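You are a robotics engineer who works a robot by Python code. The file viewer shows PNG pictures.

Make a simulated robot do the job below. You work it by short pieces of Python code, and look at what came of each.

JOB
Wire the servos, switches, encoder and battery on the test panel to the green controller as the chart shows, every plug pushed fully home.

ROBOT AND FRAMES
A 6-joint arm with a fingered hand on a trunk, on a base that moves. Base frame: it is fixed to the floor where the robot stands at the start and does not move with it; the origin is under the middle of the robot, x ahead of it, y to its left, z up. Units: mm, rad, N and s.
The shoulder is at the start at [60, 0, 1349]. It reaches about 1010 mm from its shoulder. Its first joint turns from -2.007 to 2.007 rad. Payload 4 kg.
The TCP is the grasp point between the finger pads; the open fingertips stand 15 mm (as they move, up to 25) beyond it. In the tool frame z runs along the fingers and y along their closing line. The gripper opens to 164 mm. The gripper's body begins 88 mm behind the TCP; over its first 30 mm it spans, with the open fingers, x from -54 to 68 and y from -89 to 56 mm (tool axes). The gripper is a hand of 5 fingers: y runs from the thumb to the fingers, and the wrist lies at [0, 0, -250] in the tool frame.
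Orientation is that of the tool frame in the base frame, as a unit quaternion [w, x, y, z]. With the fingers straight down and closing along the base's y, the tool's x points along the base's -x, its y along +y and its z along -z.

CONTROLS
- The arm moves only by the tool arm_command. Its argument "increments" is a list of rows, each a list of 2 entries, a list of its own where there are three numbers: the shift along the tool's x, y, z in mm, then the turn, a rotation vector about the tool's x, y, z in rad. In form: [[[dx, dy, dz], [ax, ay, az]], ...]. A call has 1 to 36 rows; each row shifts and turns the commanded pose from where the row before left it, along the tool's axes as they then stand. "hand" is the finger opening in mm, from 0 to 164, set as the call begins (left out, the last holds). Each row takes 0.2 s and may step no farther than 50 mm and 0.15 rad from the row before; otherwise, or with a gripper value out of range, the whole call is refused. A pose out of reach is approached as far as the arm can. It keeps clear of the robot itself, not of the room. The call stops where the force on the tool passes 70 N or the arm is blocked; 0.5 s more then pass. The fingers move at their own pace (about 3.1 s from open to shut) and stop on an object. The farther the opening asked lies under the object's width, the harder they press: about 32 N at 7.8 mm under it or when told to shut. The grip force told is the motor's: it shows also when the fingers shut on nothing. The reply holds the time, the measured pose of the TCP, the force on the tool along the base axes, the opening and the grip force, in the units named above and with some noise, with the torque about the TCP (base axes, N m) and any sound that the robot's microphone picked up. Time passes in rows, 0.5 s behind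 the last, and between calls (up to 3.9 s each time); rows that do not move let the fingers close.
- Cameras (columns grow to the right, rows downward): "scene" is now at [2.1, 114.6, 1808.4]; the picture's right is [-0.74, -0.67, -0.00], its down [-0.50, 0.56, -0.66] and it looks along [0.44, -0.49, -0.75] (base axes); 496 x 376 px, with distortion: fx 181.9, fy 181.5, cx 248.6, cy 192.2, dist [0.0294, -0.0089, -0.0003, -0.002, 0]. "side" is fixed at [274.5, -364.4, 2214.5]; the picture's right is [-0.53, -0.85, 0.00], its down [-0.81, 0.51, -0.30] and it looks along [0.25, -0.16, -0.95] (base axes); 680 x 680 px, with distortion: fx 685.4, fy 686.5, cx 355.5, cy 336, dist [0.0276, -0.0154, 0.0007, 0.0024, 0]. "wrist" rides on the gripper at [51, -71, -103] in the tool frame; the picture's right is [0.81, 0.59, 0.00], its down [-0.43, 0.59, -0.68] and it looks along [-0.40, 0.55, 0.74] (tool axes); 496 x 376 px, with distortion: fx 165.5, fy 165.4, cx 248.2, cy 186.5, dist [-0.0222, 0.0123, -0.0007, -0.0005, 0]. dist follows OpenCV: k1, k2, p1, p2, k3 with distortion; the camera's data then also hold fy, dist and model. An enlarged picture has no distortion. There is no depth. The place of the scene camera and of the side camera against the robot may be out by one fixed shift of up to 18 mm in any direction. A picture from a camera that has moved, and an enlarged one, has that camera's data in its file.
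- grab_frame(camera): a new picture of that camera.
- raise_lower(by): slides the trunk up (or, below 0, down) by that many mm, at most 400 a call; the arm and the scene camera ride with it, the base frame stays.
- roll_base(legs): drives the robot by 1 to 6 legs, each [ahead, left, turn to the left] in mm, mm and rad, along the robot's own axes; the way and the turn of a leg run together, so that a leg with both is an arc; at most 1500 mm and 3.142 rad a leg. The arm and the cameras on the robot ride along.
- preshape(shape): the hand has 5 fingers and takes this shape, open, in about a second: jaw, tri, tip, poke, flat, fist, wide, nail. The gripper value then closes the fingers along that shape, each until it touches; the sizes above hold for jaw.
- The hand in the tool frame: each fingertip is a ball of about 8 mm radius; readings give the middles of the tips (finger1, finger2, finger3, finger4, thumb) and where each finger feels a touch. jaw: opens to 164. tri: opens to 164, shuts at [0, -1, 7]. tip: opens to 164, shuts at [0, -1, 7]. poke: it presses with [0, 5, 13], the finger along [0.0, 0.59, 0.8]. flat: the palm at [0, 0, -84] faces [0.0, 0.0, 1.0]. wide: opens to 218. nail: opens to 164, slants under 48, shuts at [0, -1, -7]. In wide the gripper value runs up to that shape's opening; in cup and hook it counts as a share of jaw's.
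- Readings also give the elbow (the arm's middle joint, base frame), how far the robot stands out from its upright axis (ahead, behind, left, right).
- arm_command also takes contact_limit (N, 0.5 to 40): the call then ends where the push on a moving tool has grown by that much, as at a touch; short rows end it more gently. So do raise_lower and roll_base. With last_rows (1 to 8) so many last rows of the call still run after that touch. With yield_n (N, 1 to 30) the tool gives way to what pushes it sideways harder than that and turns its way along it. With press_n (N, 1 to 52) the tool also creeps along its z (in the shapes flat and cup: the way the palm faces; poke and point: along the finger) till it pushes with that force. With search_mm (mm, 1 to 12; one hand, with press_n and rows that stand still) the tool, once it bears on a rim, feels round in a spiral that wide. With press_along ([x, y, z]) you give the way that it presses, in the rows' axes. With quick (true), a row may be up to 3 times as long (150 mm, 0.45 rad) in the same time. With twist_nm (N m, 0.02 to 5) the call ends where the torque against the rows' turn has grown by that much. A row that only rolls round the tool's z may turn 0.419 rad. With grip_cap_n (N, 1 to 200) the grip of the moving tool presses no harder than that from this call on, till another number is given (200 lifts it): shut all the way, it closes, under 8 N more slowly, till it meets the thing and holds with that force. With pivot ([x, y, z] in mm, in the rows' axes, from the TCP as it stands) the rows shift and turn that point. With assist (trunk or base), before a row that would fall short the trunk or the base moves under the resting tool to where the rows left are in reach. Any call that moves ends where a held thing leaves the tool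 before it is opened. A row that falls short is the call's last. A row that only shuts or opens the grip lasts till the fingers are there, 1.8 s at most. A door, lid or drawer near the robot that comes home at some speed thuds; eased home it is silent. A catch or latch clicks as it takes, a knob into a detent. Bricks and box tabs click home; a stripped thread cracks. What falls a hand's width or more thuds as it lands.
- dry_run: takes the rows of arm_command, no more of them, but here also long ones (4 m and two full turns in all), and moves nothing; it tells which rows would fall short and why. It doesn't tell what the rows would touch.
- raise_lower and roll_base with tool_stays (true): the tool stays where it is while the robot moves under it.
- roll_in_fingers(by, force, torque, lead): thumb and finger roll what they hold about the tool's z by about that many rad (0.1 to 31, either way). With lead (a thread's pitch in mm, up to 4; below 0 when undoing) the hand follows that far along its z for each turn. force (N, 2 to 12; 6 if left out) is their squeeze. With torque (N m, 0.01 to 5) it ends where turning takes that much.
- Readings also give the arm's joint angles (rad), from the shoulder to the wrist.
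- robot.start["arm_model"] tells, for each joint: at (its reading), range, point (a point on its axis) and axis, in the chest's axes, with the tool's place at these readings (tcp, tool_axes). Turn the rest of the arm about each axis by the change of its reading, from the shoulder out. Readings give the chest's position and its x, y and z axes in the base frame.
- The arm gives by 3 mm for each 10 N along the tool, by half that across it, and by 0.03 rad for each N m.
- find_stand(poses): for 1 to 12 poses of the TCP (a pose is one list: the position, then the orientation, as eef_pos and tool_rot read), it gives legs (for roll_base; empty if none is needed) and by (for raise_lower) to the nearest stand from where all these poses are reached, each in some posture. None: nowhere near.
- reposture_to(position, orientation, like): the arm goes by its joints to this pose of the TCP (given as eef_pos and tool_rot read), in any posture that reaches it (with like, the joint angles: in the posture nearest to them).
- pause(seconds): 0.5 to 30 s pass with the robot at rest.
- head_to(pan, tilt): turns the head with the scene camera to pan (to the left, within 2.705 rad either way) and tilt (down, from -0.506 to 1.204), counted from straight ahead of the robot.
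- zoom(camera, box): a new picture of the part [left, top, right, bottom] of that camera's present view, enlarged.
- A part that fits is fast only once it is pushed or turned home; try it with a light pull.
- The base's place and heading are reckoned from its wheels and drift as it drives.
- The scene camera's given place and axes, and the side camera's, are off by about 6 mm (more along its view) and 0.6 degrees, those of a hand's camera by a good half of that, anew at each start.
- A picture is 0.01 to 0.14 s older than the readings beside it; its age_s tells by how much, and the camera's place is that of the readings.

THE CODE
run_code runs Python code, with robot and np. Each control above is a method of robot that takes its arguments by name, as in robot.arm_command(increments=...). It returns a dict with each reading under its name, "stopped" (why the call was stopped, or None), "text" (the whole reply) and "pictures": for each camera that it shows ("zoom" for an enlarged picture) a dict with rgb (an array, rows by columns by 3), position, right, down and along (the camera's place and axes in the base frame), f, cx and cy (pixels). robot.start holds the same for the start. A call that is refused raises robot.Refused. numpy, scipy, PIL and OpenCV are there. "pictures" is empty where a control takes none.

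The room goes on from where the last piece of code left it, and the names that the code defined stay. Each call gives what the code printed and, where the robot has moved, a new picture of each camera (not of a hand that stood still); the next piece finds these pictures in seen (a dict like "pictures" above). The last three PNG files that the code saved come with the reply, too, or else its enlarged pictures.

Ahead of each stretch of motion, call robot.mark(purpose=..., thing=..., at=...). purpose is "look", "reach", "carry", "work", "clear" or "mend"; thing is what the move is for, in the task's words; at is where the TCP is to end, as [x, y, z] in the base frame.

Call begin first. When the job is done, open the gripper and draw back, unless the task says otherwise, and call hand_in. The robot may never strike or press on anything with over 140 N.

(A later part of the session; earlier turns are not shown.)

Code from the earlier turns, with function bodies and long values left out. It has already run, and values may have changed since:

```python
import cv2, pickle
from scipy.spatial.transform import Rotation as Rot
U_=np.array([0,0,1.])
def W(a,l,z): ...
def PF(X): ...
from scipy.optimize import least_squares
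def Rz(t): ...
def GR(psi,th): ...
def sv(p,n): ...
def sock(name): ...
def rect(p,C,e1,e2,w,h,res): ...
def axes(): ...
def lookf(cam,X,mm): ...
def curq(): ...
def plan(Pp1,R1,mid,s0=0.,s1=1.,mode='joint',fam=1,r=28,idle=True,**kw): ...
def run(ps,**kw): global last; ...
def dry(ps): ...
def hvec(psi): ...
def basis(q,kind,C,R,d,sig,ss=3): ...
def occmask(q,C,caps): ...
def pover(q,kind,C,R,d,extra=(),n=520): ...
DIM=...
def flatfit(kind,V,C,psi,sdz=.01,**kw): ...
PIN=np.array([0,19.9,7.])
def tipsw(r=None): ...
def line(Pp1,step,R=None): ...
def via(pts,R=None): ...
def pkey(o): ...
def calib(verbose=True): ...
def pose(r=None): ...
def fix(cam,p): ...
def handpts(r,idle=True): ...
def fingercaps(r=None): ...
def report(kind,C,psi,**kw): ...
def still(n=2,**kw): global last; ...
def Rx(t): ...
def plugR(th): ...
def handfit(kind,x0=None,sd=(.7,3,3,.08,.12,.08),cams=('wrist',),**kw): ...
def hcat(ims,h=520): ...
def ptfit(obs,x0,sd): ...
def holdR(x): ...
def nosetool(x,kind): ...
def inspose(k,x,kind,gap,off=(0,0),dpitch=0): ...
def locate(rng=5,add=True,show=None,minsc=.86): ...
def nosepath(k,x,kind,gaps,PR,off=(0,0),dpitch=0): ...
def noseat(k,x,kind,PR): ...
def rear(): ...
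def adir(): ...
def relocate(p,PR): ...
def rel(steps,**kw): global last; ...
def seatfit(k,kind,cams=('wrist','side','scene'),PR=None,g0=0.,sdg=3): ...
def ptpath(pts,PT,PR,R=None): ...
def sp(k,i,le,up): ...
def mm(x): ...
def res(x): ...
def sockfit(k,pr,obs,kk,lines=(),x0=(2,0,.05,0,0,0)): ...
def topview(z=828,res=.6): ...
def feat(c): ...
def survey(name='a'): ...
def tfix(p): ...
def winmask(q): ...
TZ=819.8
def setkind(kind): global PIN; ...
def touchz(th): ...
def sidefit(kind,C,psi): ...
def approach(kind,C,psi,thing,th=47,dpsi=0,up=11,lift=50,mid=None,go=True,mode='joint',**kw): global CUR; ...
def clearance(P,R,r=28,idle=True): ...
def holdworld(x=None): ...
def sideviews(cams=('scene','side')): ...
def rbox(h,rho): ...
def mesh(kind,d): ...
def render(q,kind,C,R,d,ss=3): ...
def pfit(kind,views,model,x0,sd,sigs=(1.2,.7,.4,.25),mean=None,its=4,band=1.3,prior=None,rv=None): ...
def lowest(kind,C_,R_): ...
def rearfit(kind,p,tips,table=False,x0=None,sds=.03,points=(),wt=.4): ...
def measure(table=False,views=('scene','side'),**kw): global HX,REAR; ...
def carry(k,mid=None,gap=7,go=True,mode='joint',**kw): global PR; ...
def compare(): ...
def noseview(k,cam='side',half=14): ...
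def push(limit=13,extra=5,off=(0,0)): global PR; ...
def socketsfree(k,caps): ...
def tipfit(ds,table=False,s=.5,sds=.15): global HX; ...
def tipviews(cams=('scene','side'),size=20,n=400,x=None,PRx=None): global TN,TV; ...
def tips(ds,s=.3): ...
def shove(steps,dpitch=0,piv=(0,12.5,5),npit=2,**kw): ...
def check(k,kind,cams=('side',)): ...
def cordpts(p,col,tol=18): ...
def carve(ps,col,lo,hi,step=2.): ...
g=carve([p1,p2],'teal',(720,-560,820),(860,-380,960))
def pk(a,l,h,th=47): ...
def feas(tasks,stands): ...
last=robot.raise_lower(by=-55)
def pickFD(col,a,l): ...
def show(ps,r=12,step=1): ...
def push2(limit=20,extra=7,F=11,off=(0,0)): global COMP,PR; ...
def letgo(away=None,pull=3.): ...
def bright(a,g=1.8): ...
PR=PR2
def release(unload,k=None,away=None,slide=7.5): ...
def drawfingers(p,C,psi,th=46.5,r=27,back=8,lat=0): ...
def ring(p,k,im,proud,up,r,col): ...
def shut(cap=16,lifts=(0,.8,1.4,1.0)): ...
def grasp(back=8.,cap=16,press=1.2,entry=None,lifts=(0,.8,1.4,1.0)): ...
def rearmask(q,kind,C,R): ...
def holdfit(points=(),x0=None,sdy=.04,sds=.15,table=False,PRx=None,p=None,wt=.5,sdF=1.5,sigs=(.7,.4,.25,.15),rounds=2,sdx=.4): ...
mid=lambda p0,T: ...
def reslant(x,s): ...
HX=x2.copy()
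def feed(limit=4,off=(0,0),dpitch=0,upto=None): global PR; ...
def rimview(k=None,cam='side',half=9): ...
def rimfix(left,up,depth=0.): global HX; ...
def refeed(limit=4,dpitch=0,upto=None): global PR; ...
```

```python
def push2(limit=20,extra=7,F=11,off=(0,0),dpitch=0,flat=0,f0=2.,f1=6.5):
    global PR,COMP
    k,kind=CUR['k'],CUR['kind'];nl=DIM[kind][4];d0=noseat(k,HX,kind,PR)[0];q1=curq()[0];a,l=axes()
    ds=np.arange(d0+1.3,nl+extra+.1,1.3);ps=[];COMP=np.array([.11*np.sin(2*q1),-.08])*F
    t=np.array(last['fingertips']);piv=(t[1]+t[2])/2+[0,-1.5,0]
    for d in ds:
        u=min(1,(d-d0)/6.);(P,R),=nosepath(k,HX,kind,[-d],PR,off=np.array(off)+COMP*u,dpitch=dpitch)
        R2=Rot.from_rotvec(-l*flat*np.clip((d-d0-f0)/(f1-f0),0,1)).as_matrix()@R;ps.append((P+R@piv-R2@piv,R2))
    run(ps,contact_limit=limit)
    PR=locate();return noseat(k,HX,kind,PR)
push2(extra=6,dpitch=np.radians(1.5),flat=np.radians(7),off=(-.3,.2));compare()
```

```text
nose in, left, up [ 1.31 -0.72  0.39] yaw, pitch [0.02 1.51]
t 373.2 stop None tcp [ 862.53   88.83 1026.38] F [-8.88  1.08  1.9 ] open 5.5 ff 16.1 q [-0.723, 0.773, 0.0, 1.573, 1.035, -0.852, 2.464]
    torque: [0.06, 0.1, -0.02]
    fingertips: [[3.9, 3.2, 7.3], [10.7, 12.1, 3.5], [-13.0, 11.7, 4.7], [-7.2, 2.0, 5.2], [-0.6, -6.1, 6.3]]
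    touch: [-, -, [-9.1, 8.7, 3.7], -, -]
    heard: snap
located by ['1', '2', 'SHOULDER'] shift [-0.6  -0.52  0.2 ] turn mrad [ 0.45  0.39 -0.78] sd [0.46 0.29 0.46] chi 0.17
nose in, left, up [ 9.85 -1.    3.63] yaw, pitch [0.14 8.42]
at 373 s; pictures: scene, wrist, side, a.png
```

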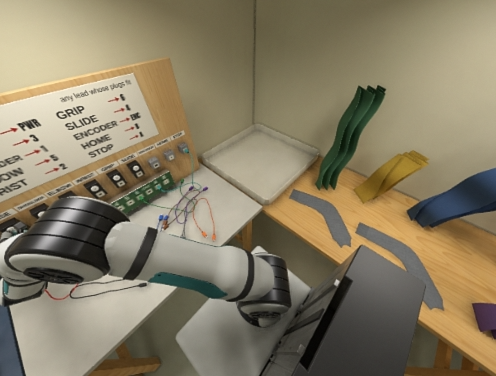

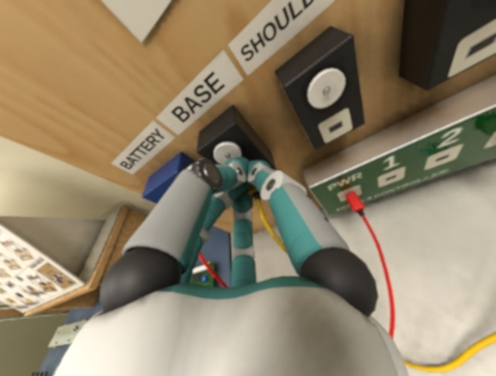

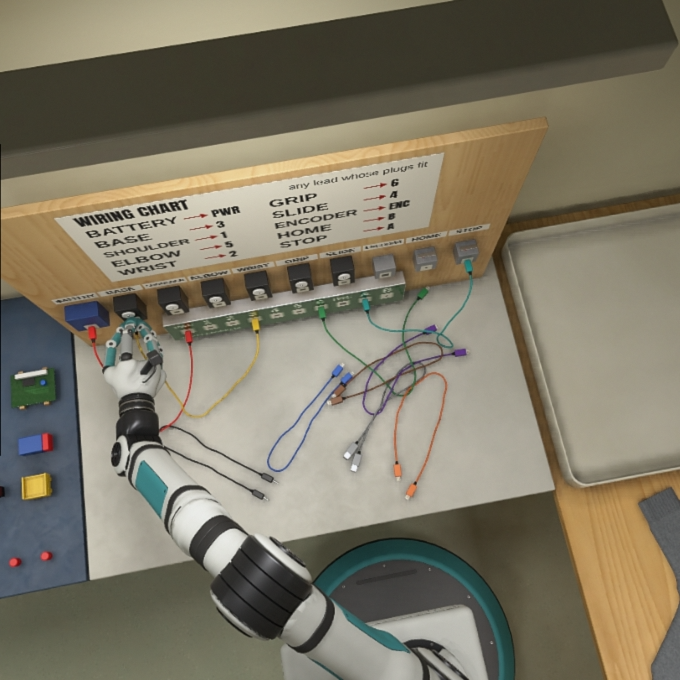

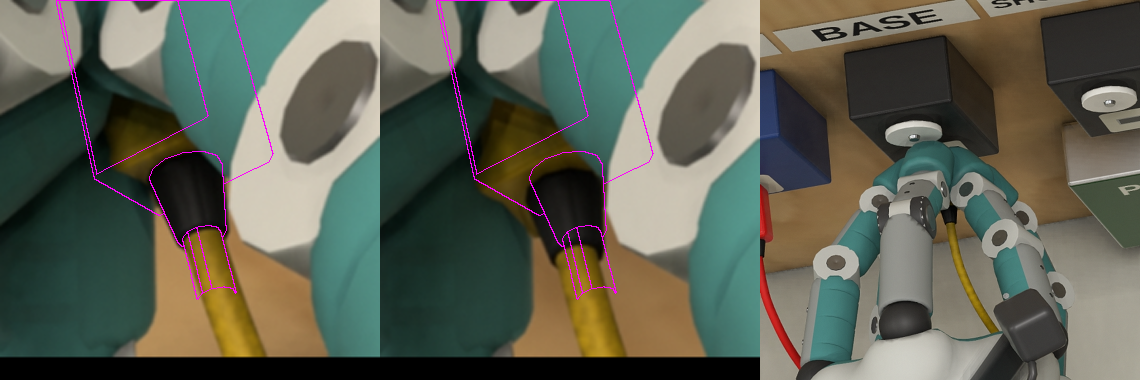

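```python
letgo(pull=2.,away=[(-2,0,0),(-4,0,0),(-8,0,3),(-14,0,9),(-18,-4,12),(-18,-10,11),(-12,-10,6),(-5,-5,2)])
ims=check('BASE','servo');FD=survey('b');sv(hcat(ims+[lookf('side',W(720,-270,825),70)],600),'a')
```

```text
t 374.5 stop None tcp [ 859.95   88.72 1025.67] F [ 4.8  -0.51  0.7 ] open 5.4 ff 15.6 q [-0.728, 0.768, 0.0, 1.583, 1.033, -0.862, 2.471]
    torque: [-0.03, -0.05, -0.02]
    fingertips: [[3.9, 3.2, 7.3], [10.7, 12.1, 3.5], [-13.0, 11.7, 4.7], [-7.2, 2.0, 5.2], [-0.6, -6.1, 6.3]]
t 375.7 stop None tcp [ 857.09   89.21 1026.42] F [ 0.61 -1.59  1.9 ] open 5.0 ff 1.5 q [-0.731, 0.766, 0.0, 1.585, 1.035, -0.864, 2.471]
    mean force: [2.63, -1.61, 0.76]
    torque: [-0.01, -0.03, 0.0]
    fingertips: [[5.5, 2.6, 8.8], [11.9, 14.9, 5.8], [-14.1, 14.8, 5.4], [-9.0, -0.6, 6.7], [0.3, -9.8, 7.3]]
    touch: [-, [8.3, 11.5, 5.8], [-7.4, 14.4, 5.4], -, -]
t 377.5 stop None tcp [ 850.23   89.34 1026.11] F [-1.69 -0.33  0.4 ] open 5.0 ff 0.9 q [-0.738, 0.754, 0.0, 1.606, 1.037, -0.871, 2.478]
    torque: [0.02, 0.02, 0.0]
    fingertips: [[6.9, 1.6, 9.4], [12.6, 16.2, 6.0], [-12.9, 18.2, 5.5], [-9.0, -0.6, 6.7], [0.2, -9.1, 8.4]]
    touch: [-, [6.4, 12.8, 8.8], [-8.0, 15.8, 9.9], -, -]
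t 379.3 stop None tcp [ 771.1    59.74 1068.57] F [-1.51 -0.26 -0.2 ] open 38.8 ff 0.0 q [-0.803, 0.51, 0.0, 1.904, 1.063, -0.935, 2.508]
    torque: [0.0, 0.0, 0.01]
    fingertips: [[26.7, -8.4, 5.4], [16.1, 21.5, 6.4], [-16.0, 22.5, 7.1], [-24.0, -8.6, 6.2], [0.1, -27.3, 5.8]]
BASE gap to plate 0.44 yaw, pitch [0.1  5.11] [0.26 0.23] [(6047, 0.193)]
0 red [894.  31.] 5
1 blk [ 692. -394.] -78
2 blk [571. -93.] -122
3 blk [542. -70.] -123
4 yel [ 894. -115.] 2
5 teal [ 895. -357.] 0
6 blue [ 761. -270.] -50
7 blue [ 742. -286.] -60
8 brown [ 718. -266.] 118
9 brown [ 699. -257.] 97
10 grey [ 723. -343.] 122
11 grey [ 571. -275.] 149
12 green [ 895. -259.] 0
13 green [ 897. -484.] -53
14 purp [ 752. -533.] -93
15 org [ 535. -352.] 175
16 org [ 492. -371.] 137
at 379 s; pictures: scene, wrist, side, b.png, a.png
```

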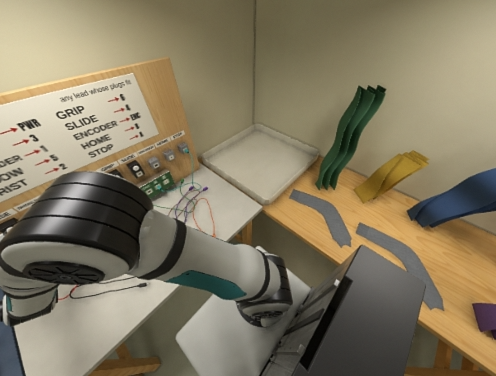

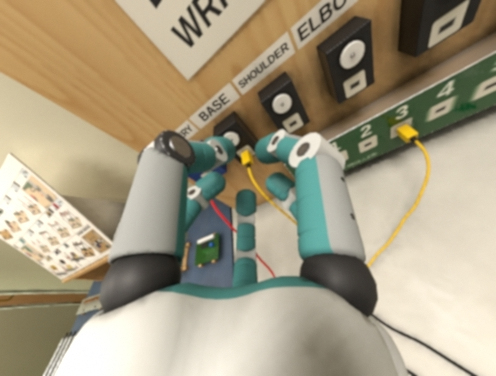

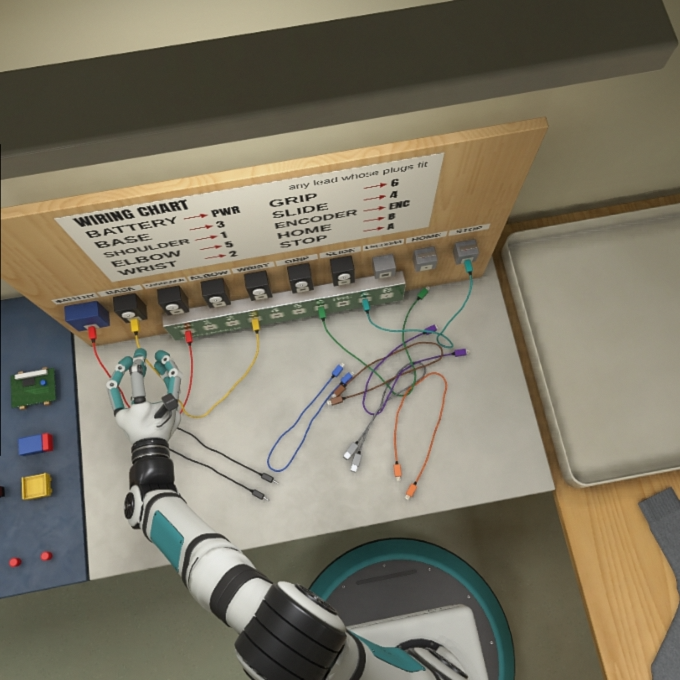

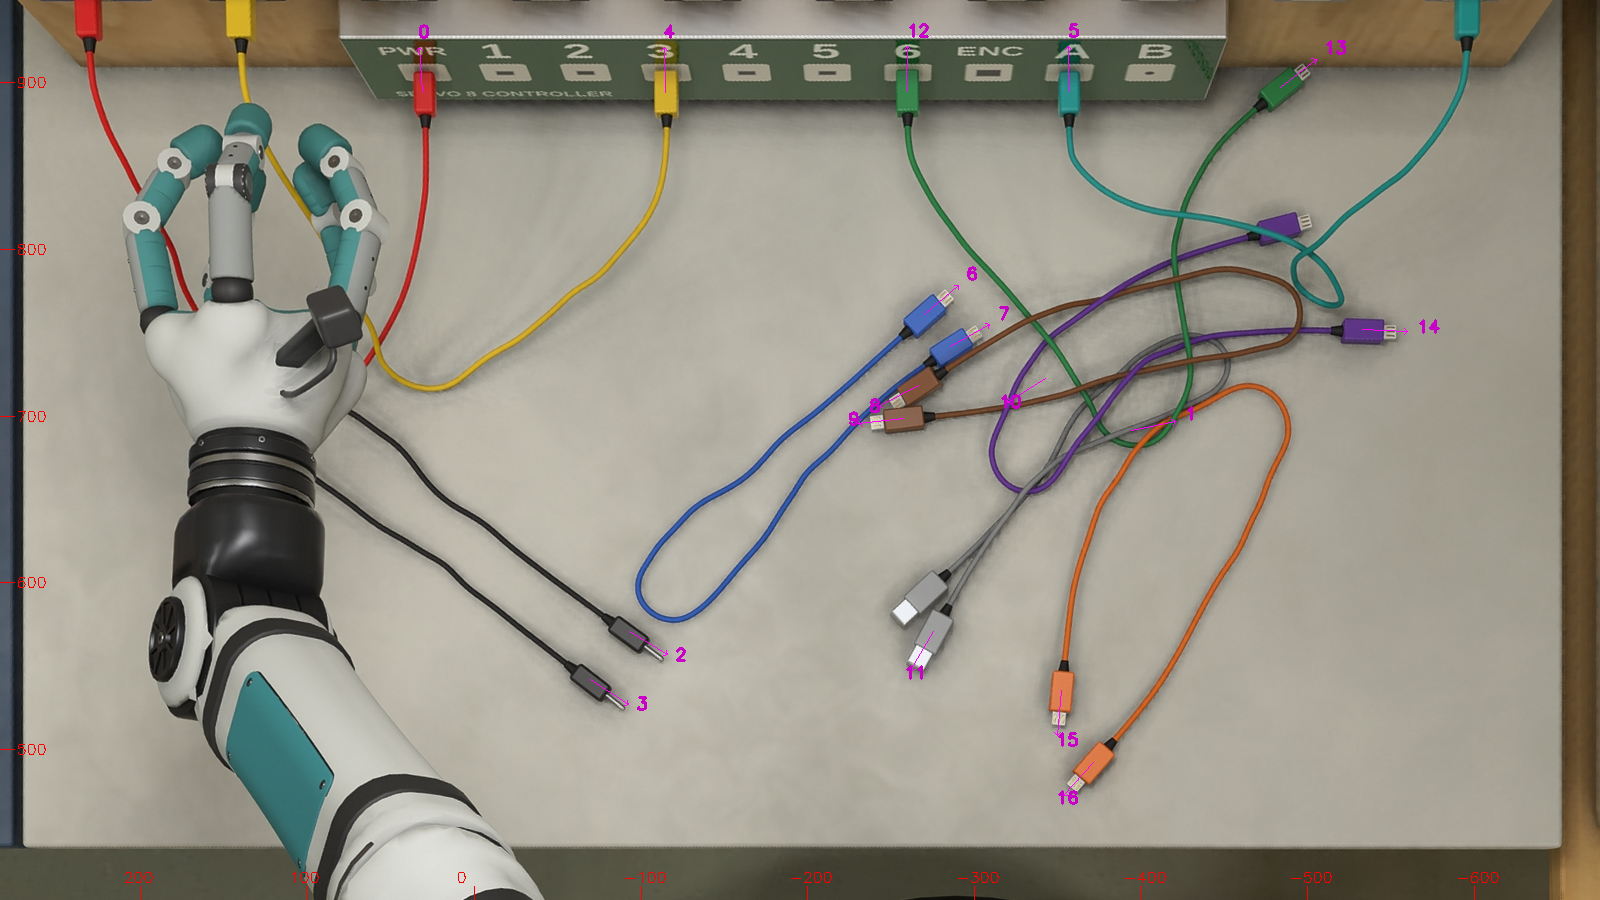

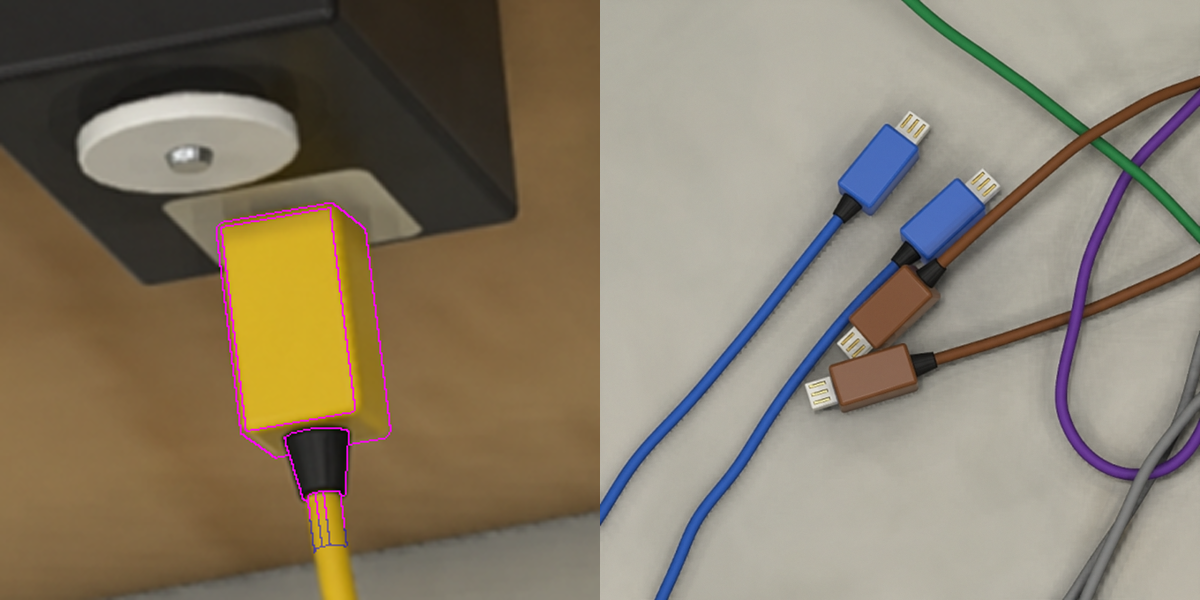

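```python
PR=locate();ims=[]
for k,kind in (('BASE','servo'),('3','servo')):
    x,im=seatfit(k,kind,('side','wrist'),PR,g0=.2);ims+=im
sv(hcat(ims,480),'a')
```

```text
located by ['2', '4', 'SHOULDER', 'ELBOW', 'WRIST'] shift [-0.65  0.45  0.49] turn mrad [-0.67  0.71 -0.02] sd [0.44 0.26 0.33] chi 0.14
BASE gap to plate 0.39 yaw, pitch [0.14 5.12] [0.22 0.06] [(6039, 0.195), (7902, 0.272)]
3 gap to plate 0.46 yaw, pitch [0.23 2.68] [0.12 0.72] [(5600, 0.243), (11204, 0.251)]
at 379 s; pictures: a.png
```

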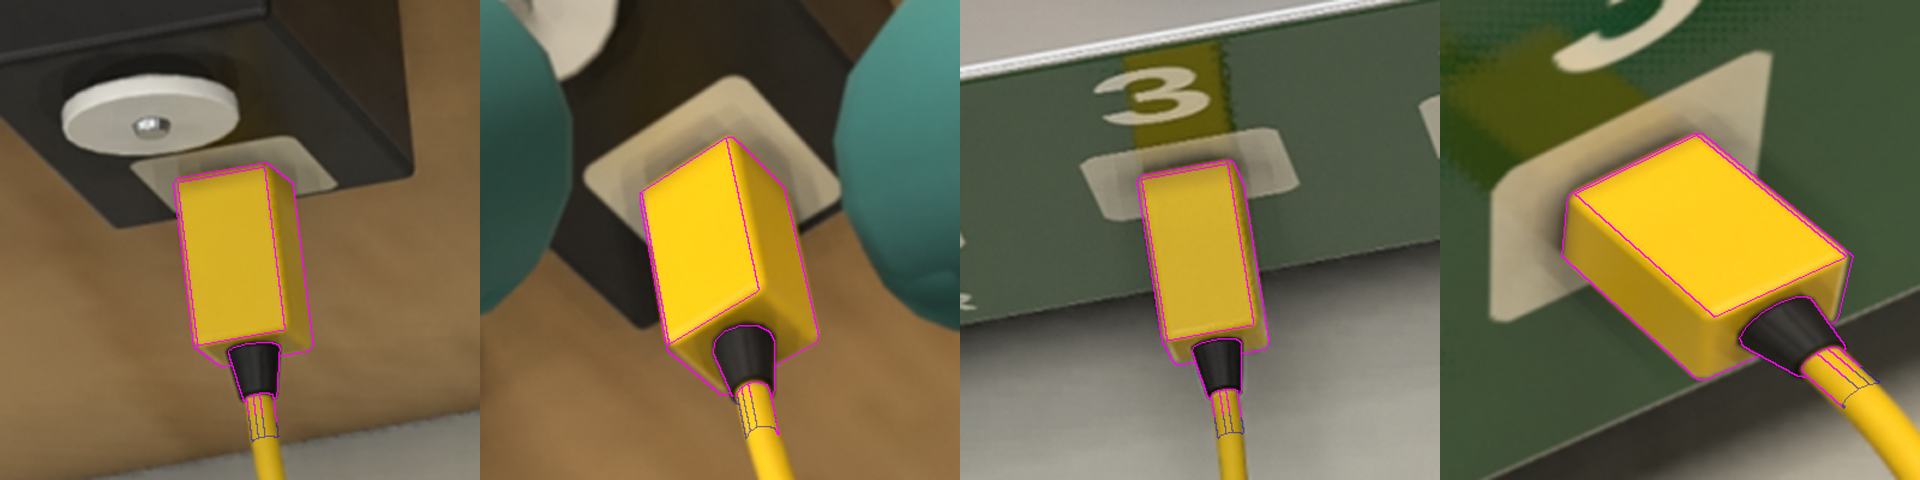

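```python
C,psi,im=pickFD('blue',761,-270);setkind('servo')
lv=lambda psi:np.cross(U_,hvec(psi))
th=np.radians(46.5);R1=GR(psi+np.radians(4),th)
t2=np.array([15.9,21.8,6.7]);X2=C-6*hvec(psi);X2[2]=TZ+11+8+5
T=X2-R1@t2+R1@PIN
ps=plan(T,R1,[W(720,-60,1040),W(745,-240,940)],idle=False,s1=.85);dry(ps);show(ps,27,3)
g=carve([lookf('side',W(800,-285,860),70),lookf('wrist',W(800,-285,860),70)],'green',(750,-330,820),(860,-250,900))
print(np.round([g[(g[:,0]>=a0)&(g[:,0]<a0+10)].mean(0) for a0 in range(750,860,10) if ((g[:,0]>=a0)&(g[:,0]<a0+10)).any()]))
sv(drawfingers(lookf('side',C,60),C+20*lv(psi),psi+np.radians(5)),'a')
```

```text
side fit [ 760.55 -269.98  825.5 ] -48.7 [(9309, 0.148)]
plan: 15 rows, margin 0.47 (end 0.66), max dq 0.01, table 15.0 (mid 43.6), panel 39.0, pitch -3..29, q end [-0.35  0.67  0.    1.91  1.74 -0.73  2.32]
every row is in reach
[ 772.   54. 1047.] [199.  77.] head 0 pitch 8 roll 0 [-0.8   0.5   0.    1.93  1.07 -0.94  2.51]
[ 750.  -22. 1031.] [190. 111.] head -8 pitch 1 roll 0 [-0.75  0.39  0.    2.05  1.22 -0.9   2.45]
[ 742. -112.  993.] [158. 110.] head -21 pitch -8 roll 0 [-0.64  0.37  0.    2.09  1.46 -0.85  2.36]
[ 747. -192.  939.] [107.  97.] head -35 pitch -18 roll 1 [-0.49  0.45  0.    2.03  1.7  -0.8   2.27]
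[ 763. -249.  868.] [38. 46.] head -45 pitch -24 roll 0 [-0.36  0.61  0.    1.93  1.79 -0.74  2.27]
Traceback (most recent call last):
  File "code170", line 7, in <module>
    g=carve([lookf('side',W(800,-285,860),70),lookf('wrist',W(800,-285,860),70)],'green',(750,-330,820),(860,-250,900))
  File "code120", line 10, in carve
    m=cv2.erode(cordpts(p,col).astype(np.uint8),np.ones((3,3),np.uint8));uv=np.round(proj(p,X)).astype(int);H,Wd=m.shape
                ~~~~~~~^^^^^^^
  File "code120", line 2, in cordpts
    hsv=cv2.cvtColor(p['rgb'],cv2.COLOR_RGB2HSV).astype(float)
                     ~^^^^^^^
TypeError: 'NoneType' object is not subscriptable
at 379 s; pictures: scene, wrist, side, 1333_zoom.png, 1335_zoom.png
```

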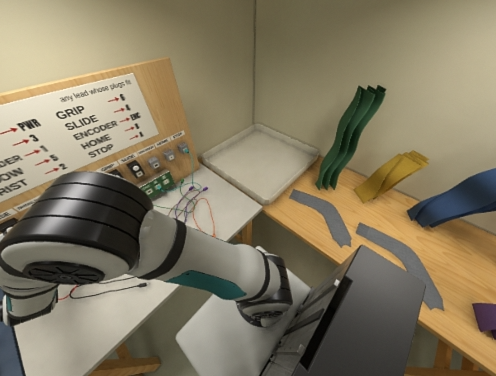

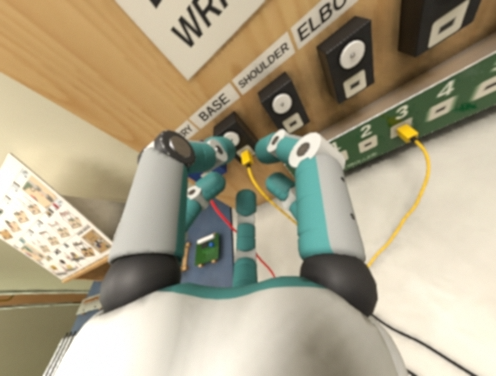

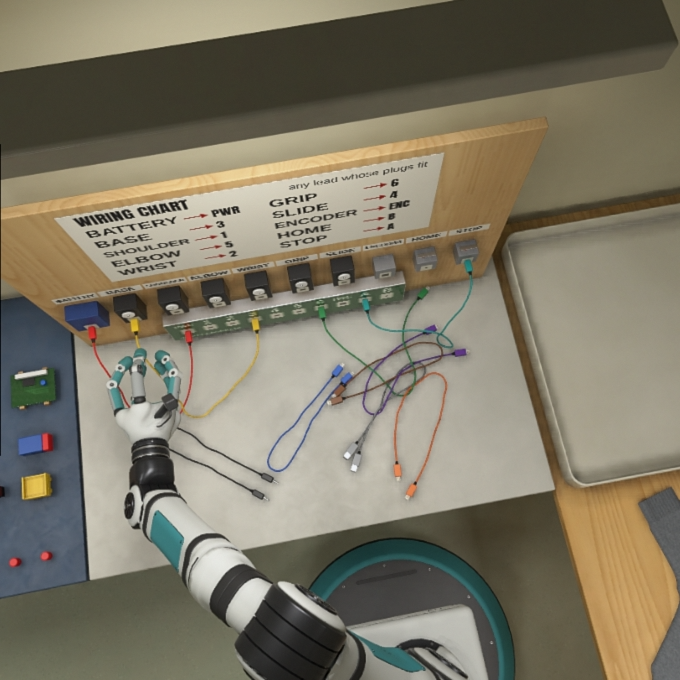

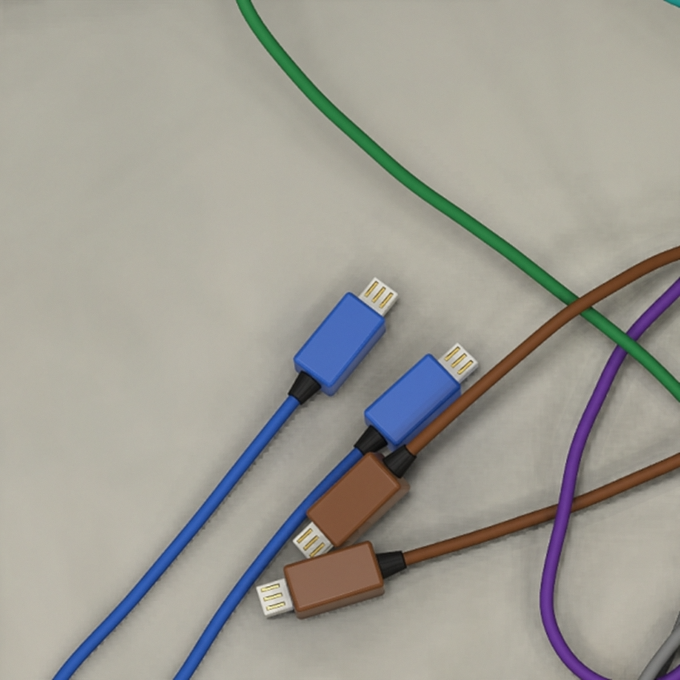

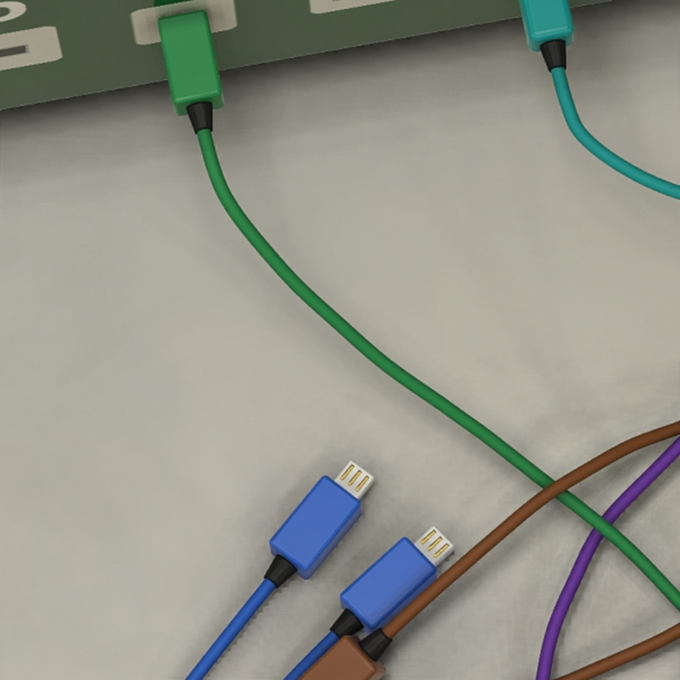

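```python
CUR=dict(kind='servo',C=C.copy(),psi=psi,th=th,R=R1,thing='blue servo lead')
robot.mark(purpose='reach',thing='blue servo lead',at=(T-R1@PIN-5*U_).tolist())
run(ps,hand=38)
c,p_,im=report('servo',C,psi,sigs=(1.2,.7,.4,.25));sv(hcat([im,lookf('wrist',C,50)],450),'a')
```

```text
t 382.7 stop None tcp [ 773.46 -262.64  864.3 ] F [ 0.12 -0.6   0.  ] open 39.0 ff 0.0 q [-0.347, 0.665, 0.0, 1.904, 1.749, -0.731, 2.316]
    torque: [0.04, 0.03, 0.01]
    fingertips: [[26.7, -8.4, 5.4], [16.1, 21.5, 6.4], [-16.0, 22.5, 7.1], [-24.0, -8.6, 6.2], [0.1, -27.3, 5.8]]
plug [ 761.02 -269.23  825.5 ] -49.0 [(1503, 0.1)]
f2 [-5.85 -3.07 18.82] f3 [-8.25 28.94 17.58] pinch [-5.47 13.1  19.52]
at 383 s; pictures: scene, wrist, side, a.png
```

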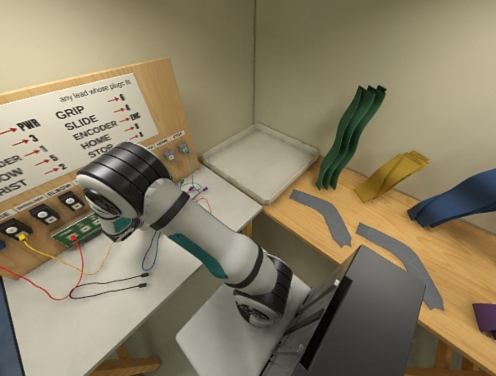

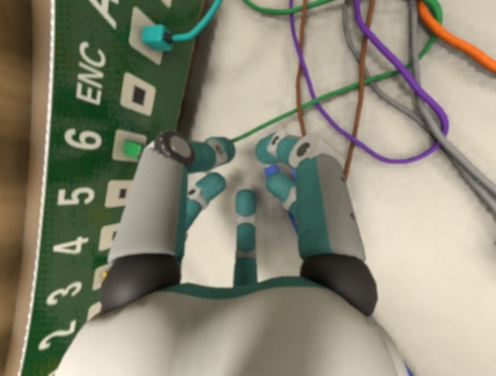

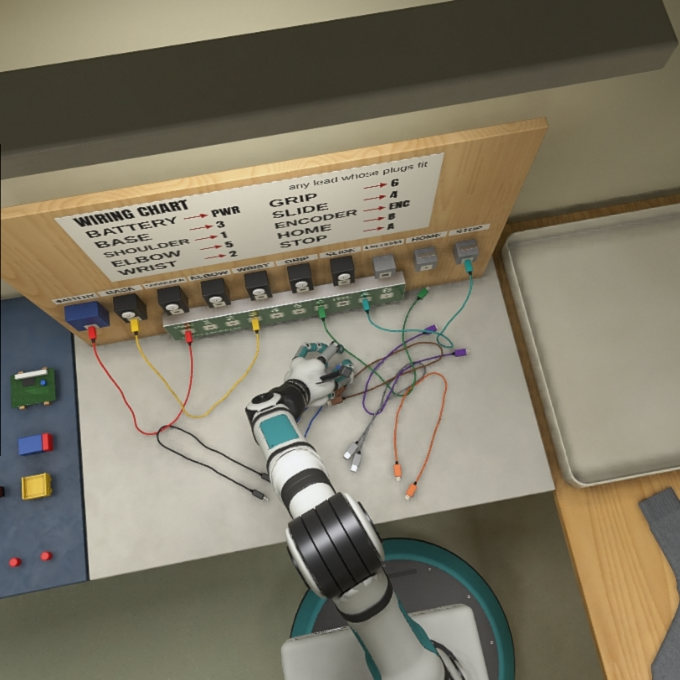

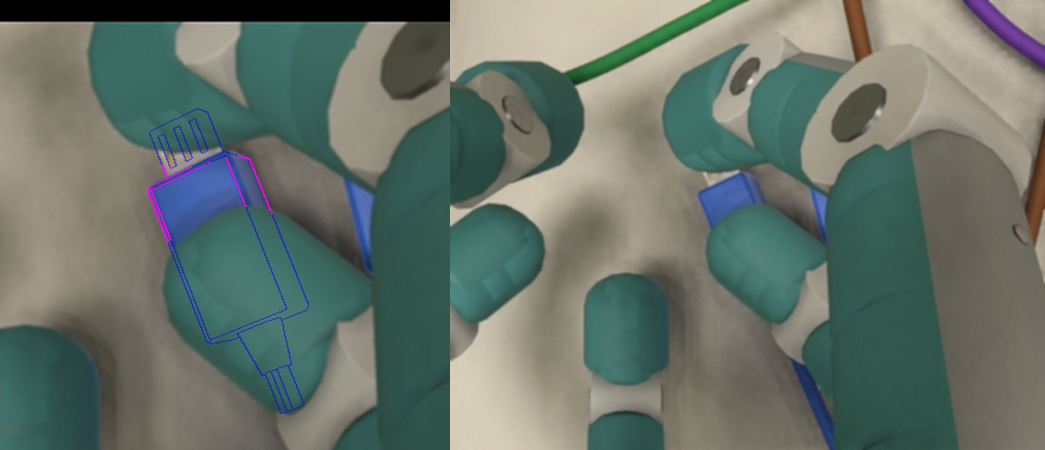

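```python
def mv(dirs,psi,**kw):
    "steps in the plug's frame (ahead, left, up)"
    return rel([tuple(PF(d[0]*hvec(psi)+d[1]*lv(psi)+d[2]*U_)) for d in dirs],**kw)
robot.mark(purpose='work',thing='blue servo lead: slide its plug clear',at=(pose()[0]+21*lv(psi)-6*U_).tolist())
mv([(0,0,-3),(0,0,-2.2),(0,.5,-1.1),(-.5,4,0),(-1,6,0),(-1,6,0),(-.5,4.5,0)],psi)
mv([(0,0,2.5),(-.5,-5,1.5),(-.5,-6,0),(0,-3,0)],psi)
c,p_,im=report('servo',C+20*lv(psi)-3*hvec(psi),psi+np.radians(5),sigs=(2,1.2,.7,.4,.25));sv(hcat([im,lookf('wrist',c,50)],450),'a')
```

```text
t 384.4 stop None tcp [ 786.92 -245.16  859.12] F [-0.67  0.06  0.9 ] open 38.8 ff 0.1 q [-0.37, 0.71, 0.0, 1.834, 1.789, -0.747, 2.283]
    torque: [-0.03, -0.02, 0.0]
    fingertips: [[26.7, -8.4, 5.4], [15.7, 23.2, 7.3], [-16.0, 22.5, 7.1], [-24.0, -8.6, 6.2], [0.1, -27.3, 5.8]]
t 385.4 stop None tcp [ 776.34 -253.29  863.67] F [-0.25 -0.74  0.  ] open 38.6 ff 0.0 q [-0.361, 0.677, 0.0, 1.883, 1.763, -0.738, 2.309]
    torque: [-0.01, -0.01, 0.0]
    fingertips: [[26.7, -8.4, 5.4], [16.0, 22.4, 6.9], [-16.0, 22.5, 7.1], [-24.0, -8.6, 6.2], [0.1, -27.3, 5.8]]
plug [ 771.22 -256.51  825.5 ] -48.6 [(3702, 0.047)]
f2 [ -8.44 -10.66  17.18] f3 [-10.36  21.29  16.97] pinch [-7.68  5.42 18.89]
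at 385 s; pictures: scene, wrist, side, a.png
```

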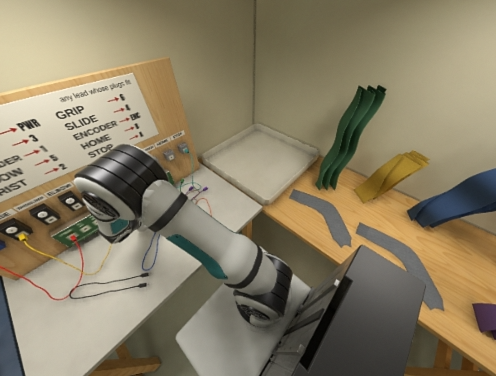

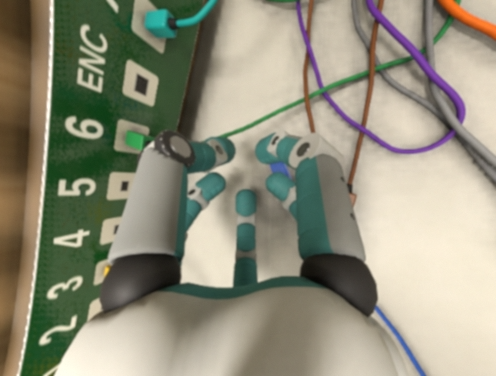

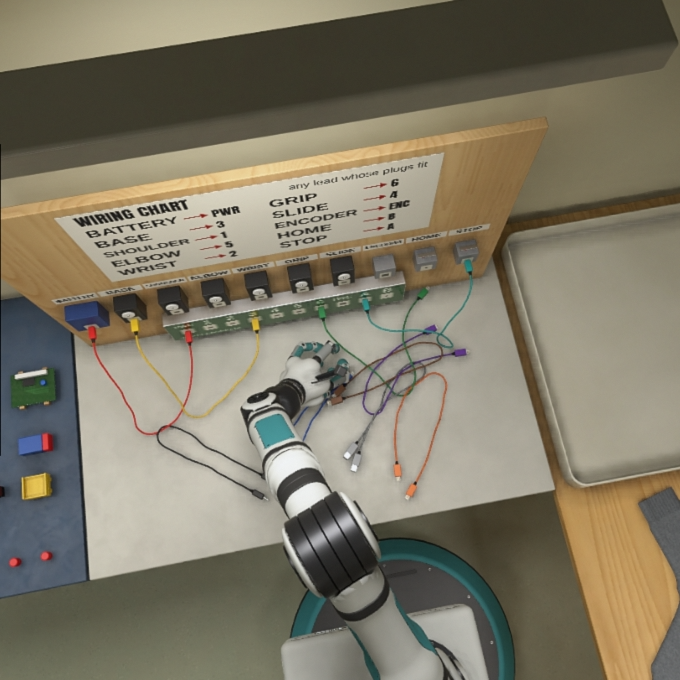

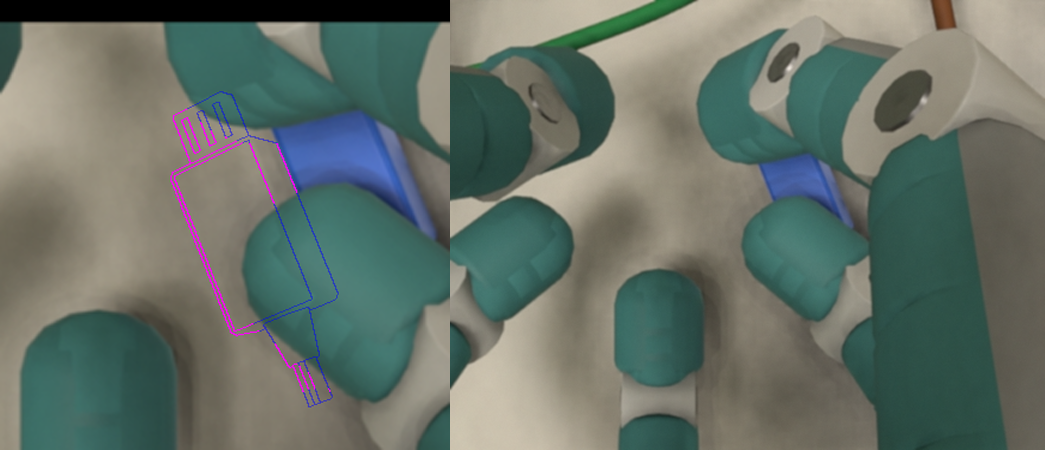

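```python
c,p_,im=report('servo',C,psi,sigs=(1.2,.7,.4,.25))
t=(tipsw()[1]-C)@Rz(psi);print(t)
robot.mark(purpose='mend',thing='blue servo lead: slide its plug clear',at=(pose()[0]+14*lv(psi)-6*U_).tolist())
dx,dy=-6-t[0],-2-t[1]
mv([(dx*.5,dy*.5,-.7),(dx*.5,dy*.5,-1.3),(0,0,-1.5),(0,0,-1.2),(0,0,-1),(0,0,-1),(0,0,-1)],psi,contact_limit=2)
print((tipsw()[1]-C)@Rz(psi))
```

```text
plug [ 760.73 -269.19  825.5 ] -42.3 [(1783, 0.222)]
f2 [-10.32   6.77  17.19] f3 [-8.76 38.73 16.97] pinch [-7.82 22.67 18.89]
[-11.5    6.23  17.18]
t 387.1 stop stopped in row 6: the force on the tool changed by as much as was asked; the commanded pose now lies on the row's line, as far along as the tool got tcp [ 773.84 -263.66  859.48] F [ 0.77 -0.88  3.  ] open 38.7 ff 0.0 q [-0.346, 0.677, 0.0, 1.902, 1.735, -0.728, 2.328]
    torque: [0.06, 0.02, 0.01]
    fingertips: [[26.7, -8.4, 5.4], [15.4, 19.9, 5.5], [-16.0, 22.5, 7.1], [-24.0, -8.6, 6.2], [0.1, -27.3, 5.8]]
    touch: [-, [14.9, 27.1, 11.3], -, -, -]
    stopped in row 6: the force on the tool changed by as much as was asked; the commanded pose now lies on the row's line, as far along as the tool got
[-4.71 -1.86 15.79]
at 387 s; pictures: scene, wrist, side, 1351_zoom.png
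```

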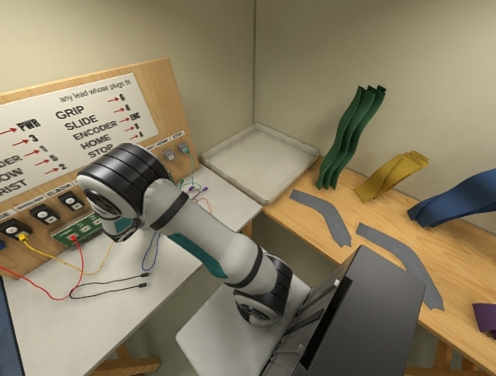

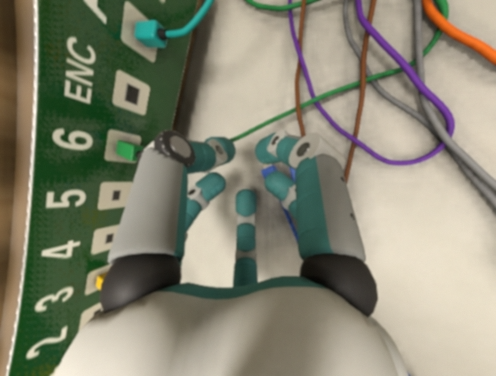

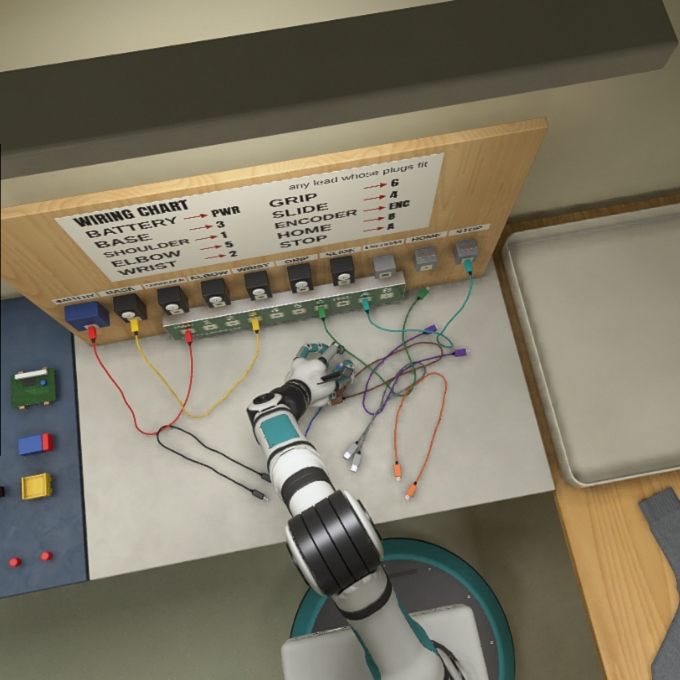

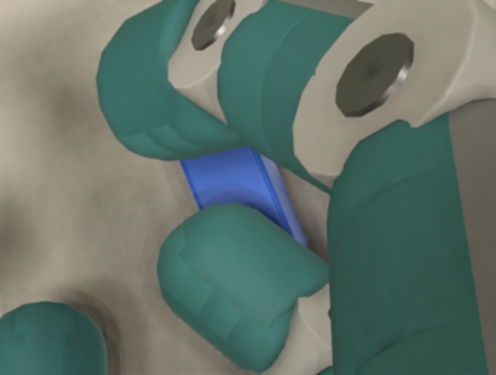

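```python
def tip2(C,psi):
    P,R=pose();return (P+R@np.array([16,22.2,6.7])-C)@Rz(psi)
t=tip2(C,psi);print(t);dx,dy=1-t[0],-10.5-t[1]
mv([(0,0,2.5),(dx*.5,dy*.5,.5),(dx*.5,dy*.5,0),(0,0,-1.5),(0,0,-1.2),(0,0,-1),(0,0,-1),(0,0,-1),(0,0,-.8)],psi,contact_limit=5)
print(tip2(C,psi))
sv(hcat([lookf('wrist',C,35),lookf('side',C,45)],500),'a')
```

```text
[-5.39 -2.51 13.3 ]
t 389.8 stop stopped in row 9: the force on the tool changed by as much as was asked; the commanded pose now lies on the row's line, as far along as the tool got tcp [ 771.66 -273.44  858.98] F [-0.07 -1.21  4.4 ] open 38.6 ff 0.1 q [-0.328, 0.67, 0.0, 1.916, 1.714, -0.717, 2.337]
    torque: [-0.01, 0.02, 0.04]
    fingertips: [[26.7, -8.4, 5.4], [16.2, 20.7, 6.9], [-16.0, 22.5, 7.1], [-24.0, -8.6, 6.2], [0.1, -27.3, 5.8]]
    touch: [-, [14.1, 25.0, 12.6], -, -, -]
    stopped in row 9: the force on the tool changed by as much as was asked; the commanded pose now lies on the row's line, as far along as the tool got
[  0.53 -10.6   12.8 ]
at 390 s; pictures: scene, wrist, side, a.png
```

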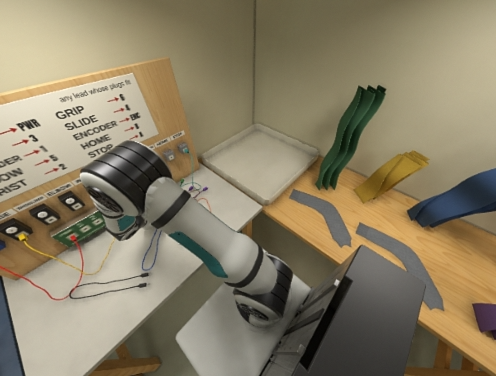

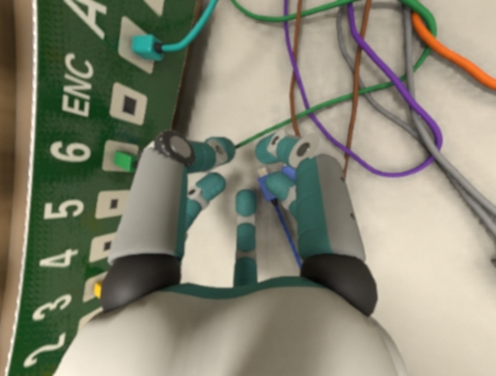

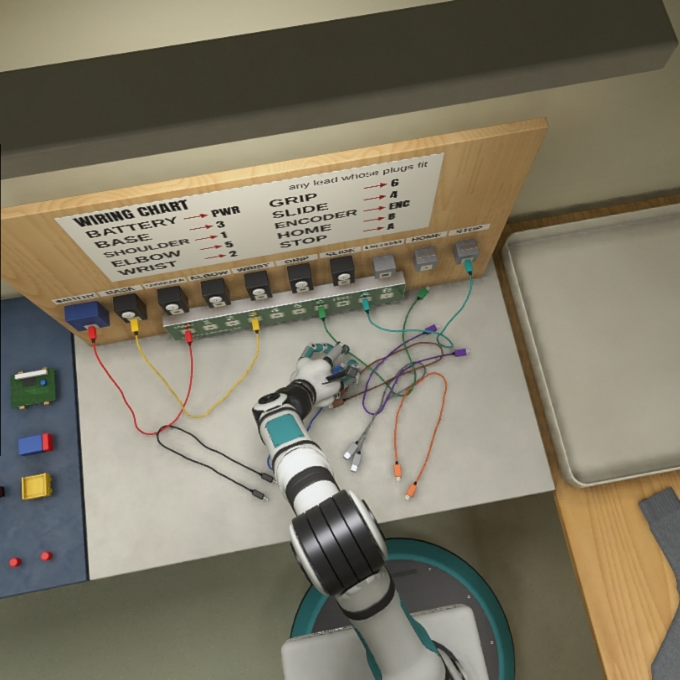

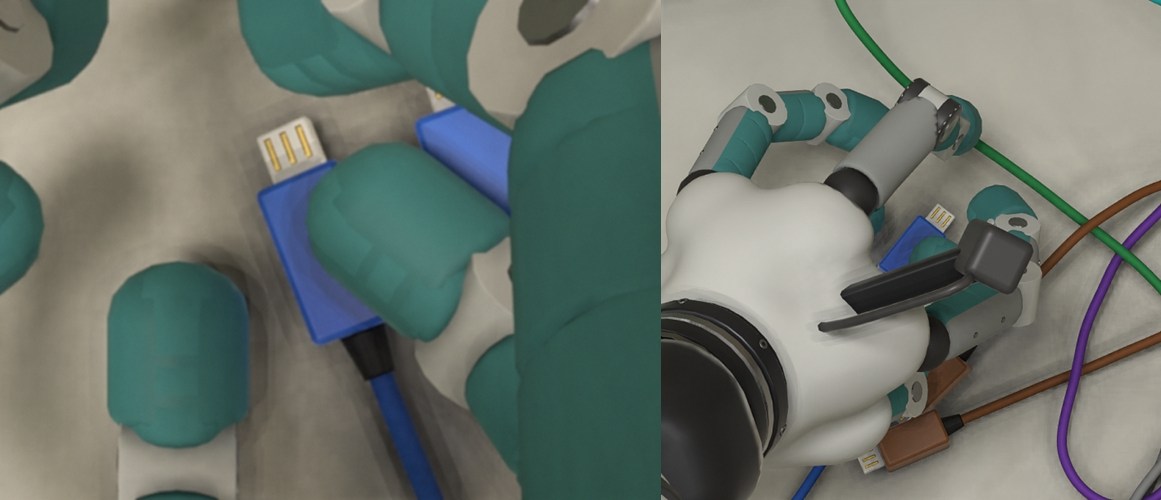

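```python
mv([(0,2,.2),(-.5,4,0),(-1,6,-.3),(-1,6,-.3),(-.5,4,0)],psi)
print(tip2(C,psi))
c,p_,im=report('servo',C+20*lv(psi)-3*hvec(psi),psi+np.radians(3),sigs=(2,1.2,.7,.4,.25));sv(hcat([im,lookf('wrist',c,50)],450),'a')
```

```text
t 391.3 stop None tcp [ 786.41 -256.    856.61] F [-0.5   0.45  0.2 ] open 39.2 ff 0.0 q [-0.349, 0.707, 0.0, 1.85, 1.761, -0.733, 2.3]
    torque: [0.04, 0.02, -0.07]
    fingertips: [[26.7, -8.4, 5.4], [16.6, 22.6, 7.1], [-16.0, 22.5, 7.1], [-24.0, -8.6, 6.2], [0.1, -27.3, 5.8]]
[-2.85 12.03 10.41]
plug [ 777.37 -249.69  825.5 ] -37.9 [(5356, 0.165)]
f2 [ -1.4  -14.6    9.85] f3 [ 2.76 17.74  9.9 ] pinch [ 2.42  1.65 11.83]
at 391 s; pictures: scene, wrist, side, a.png
```

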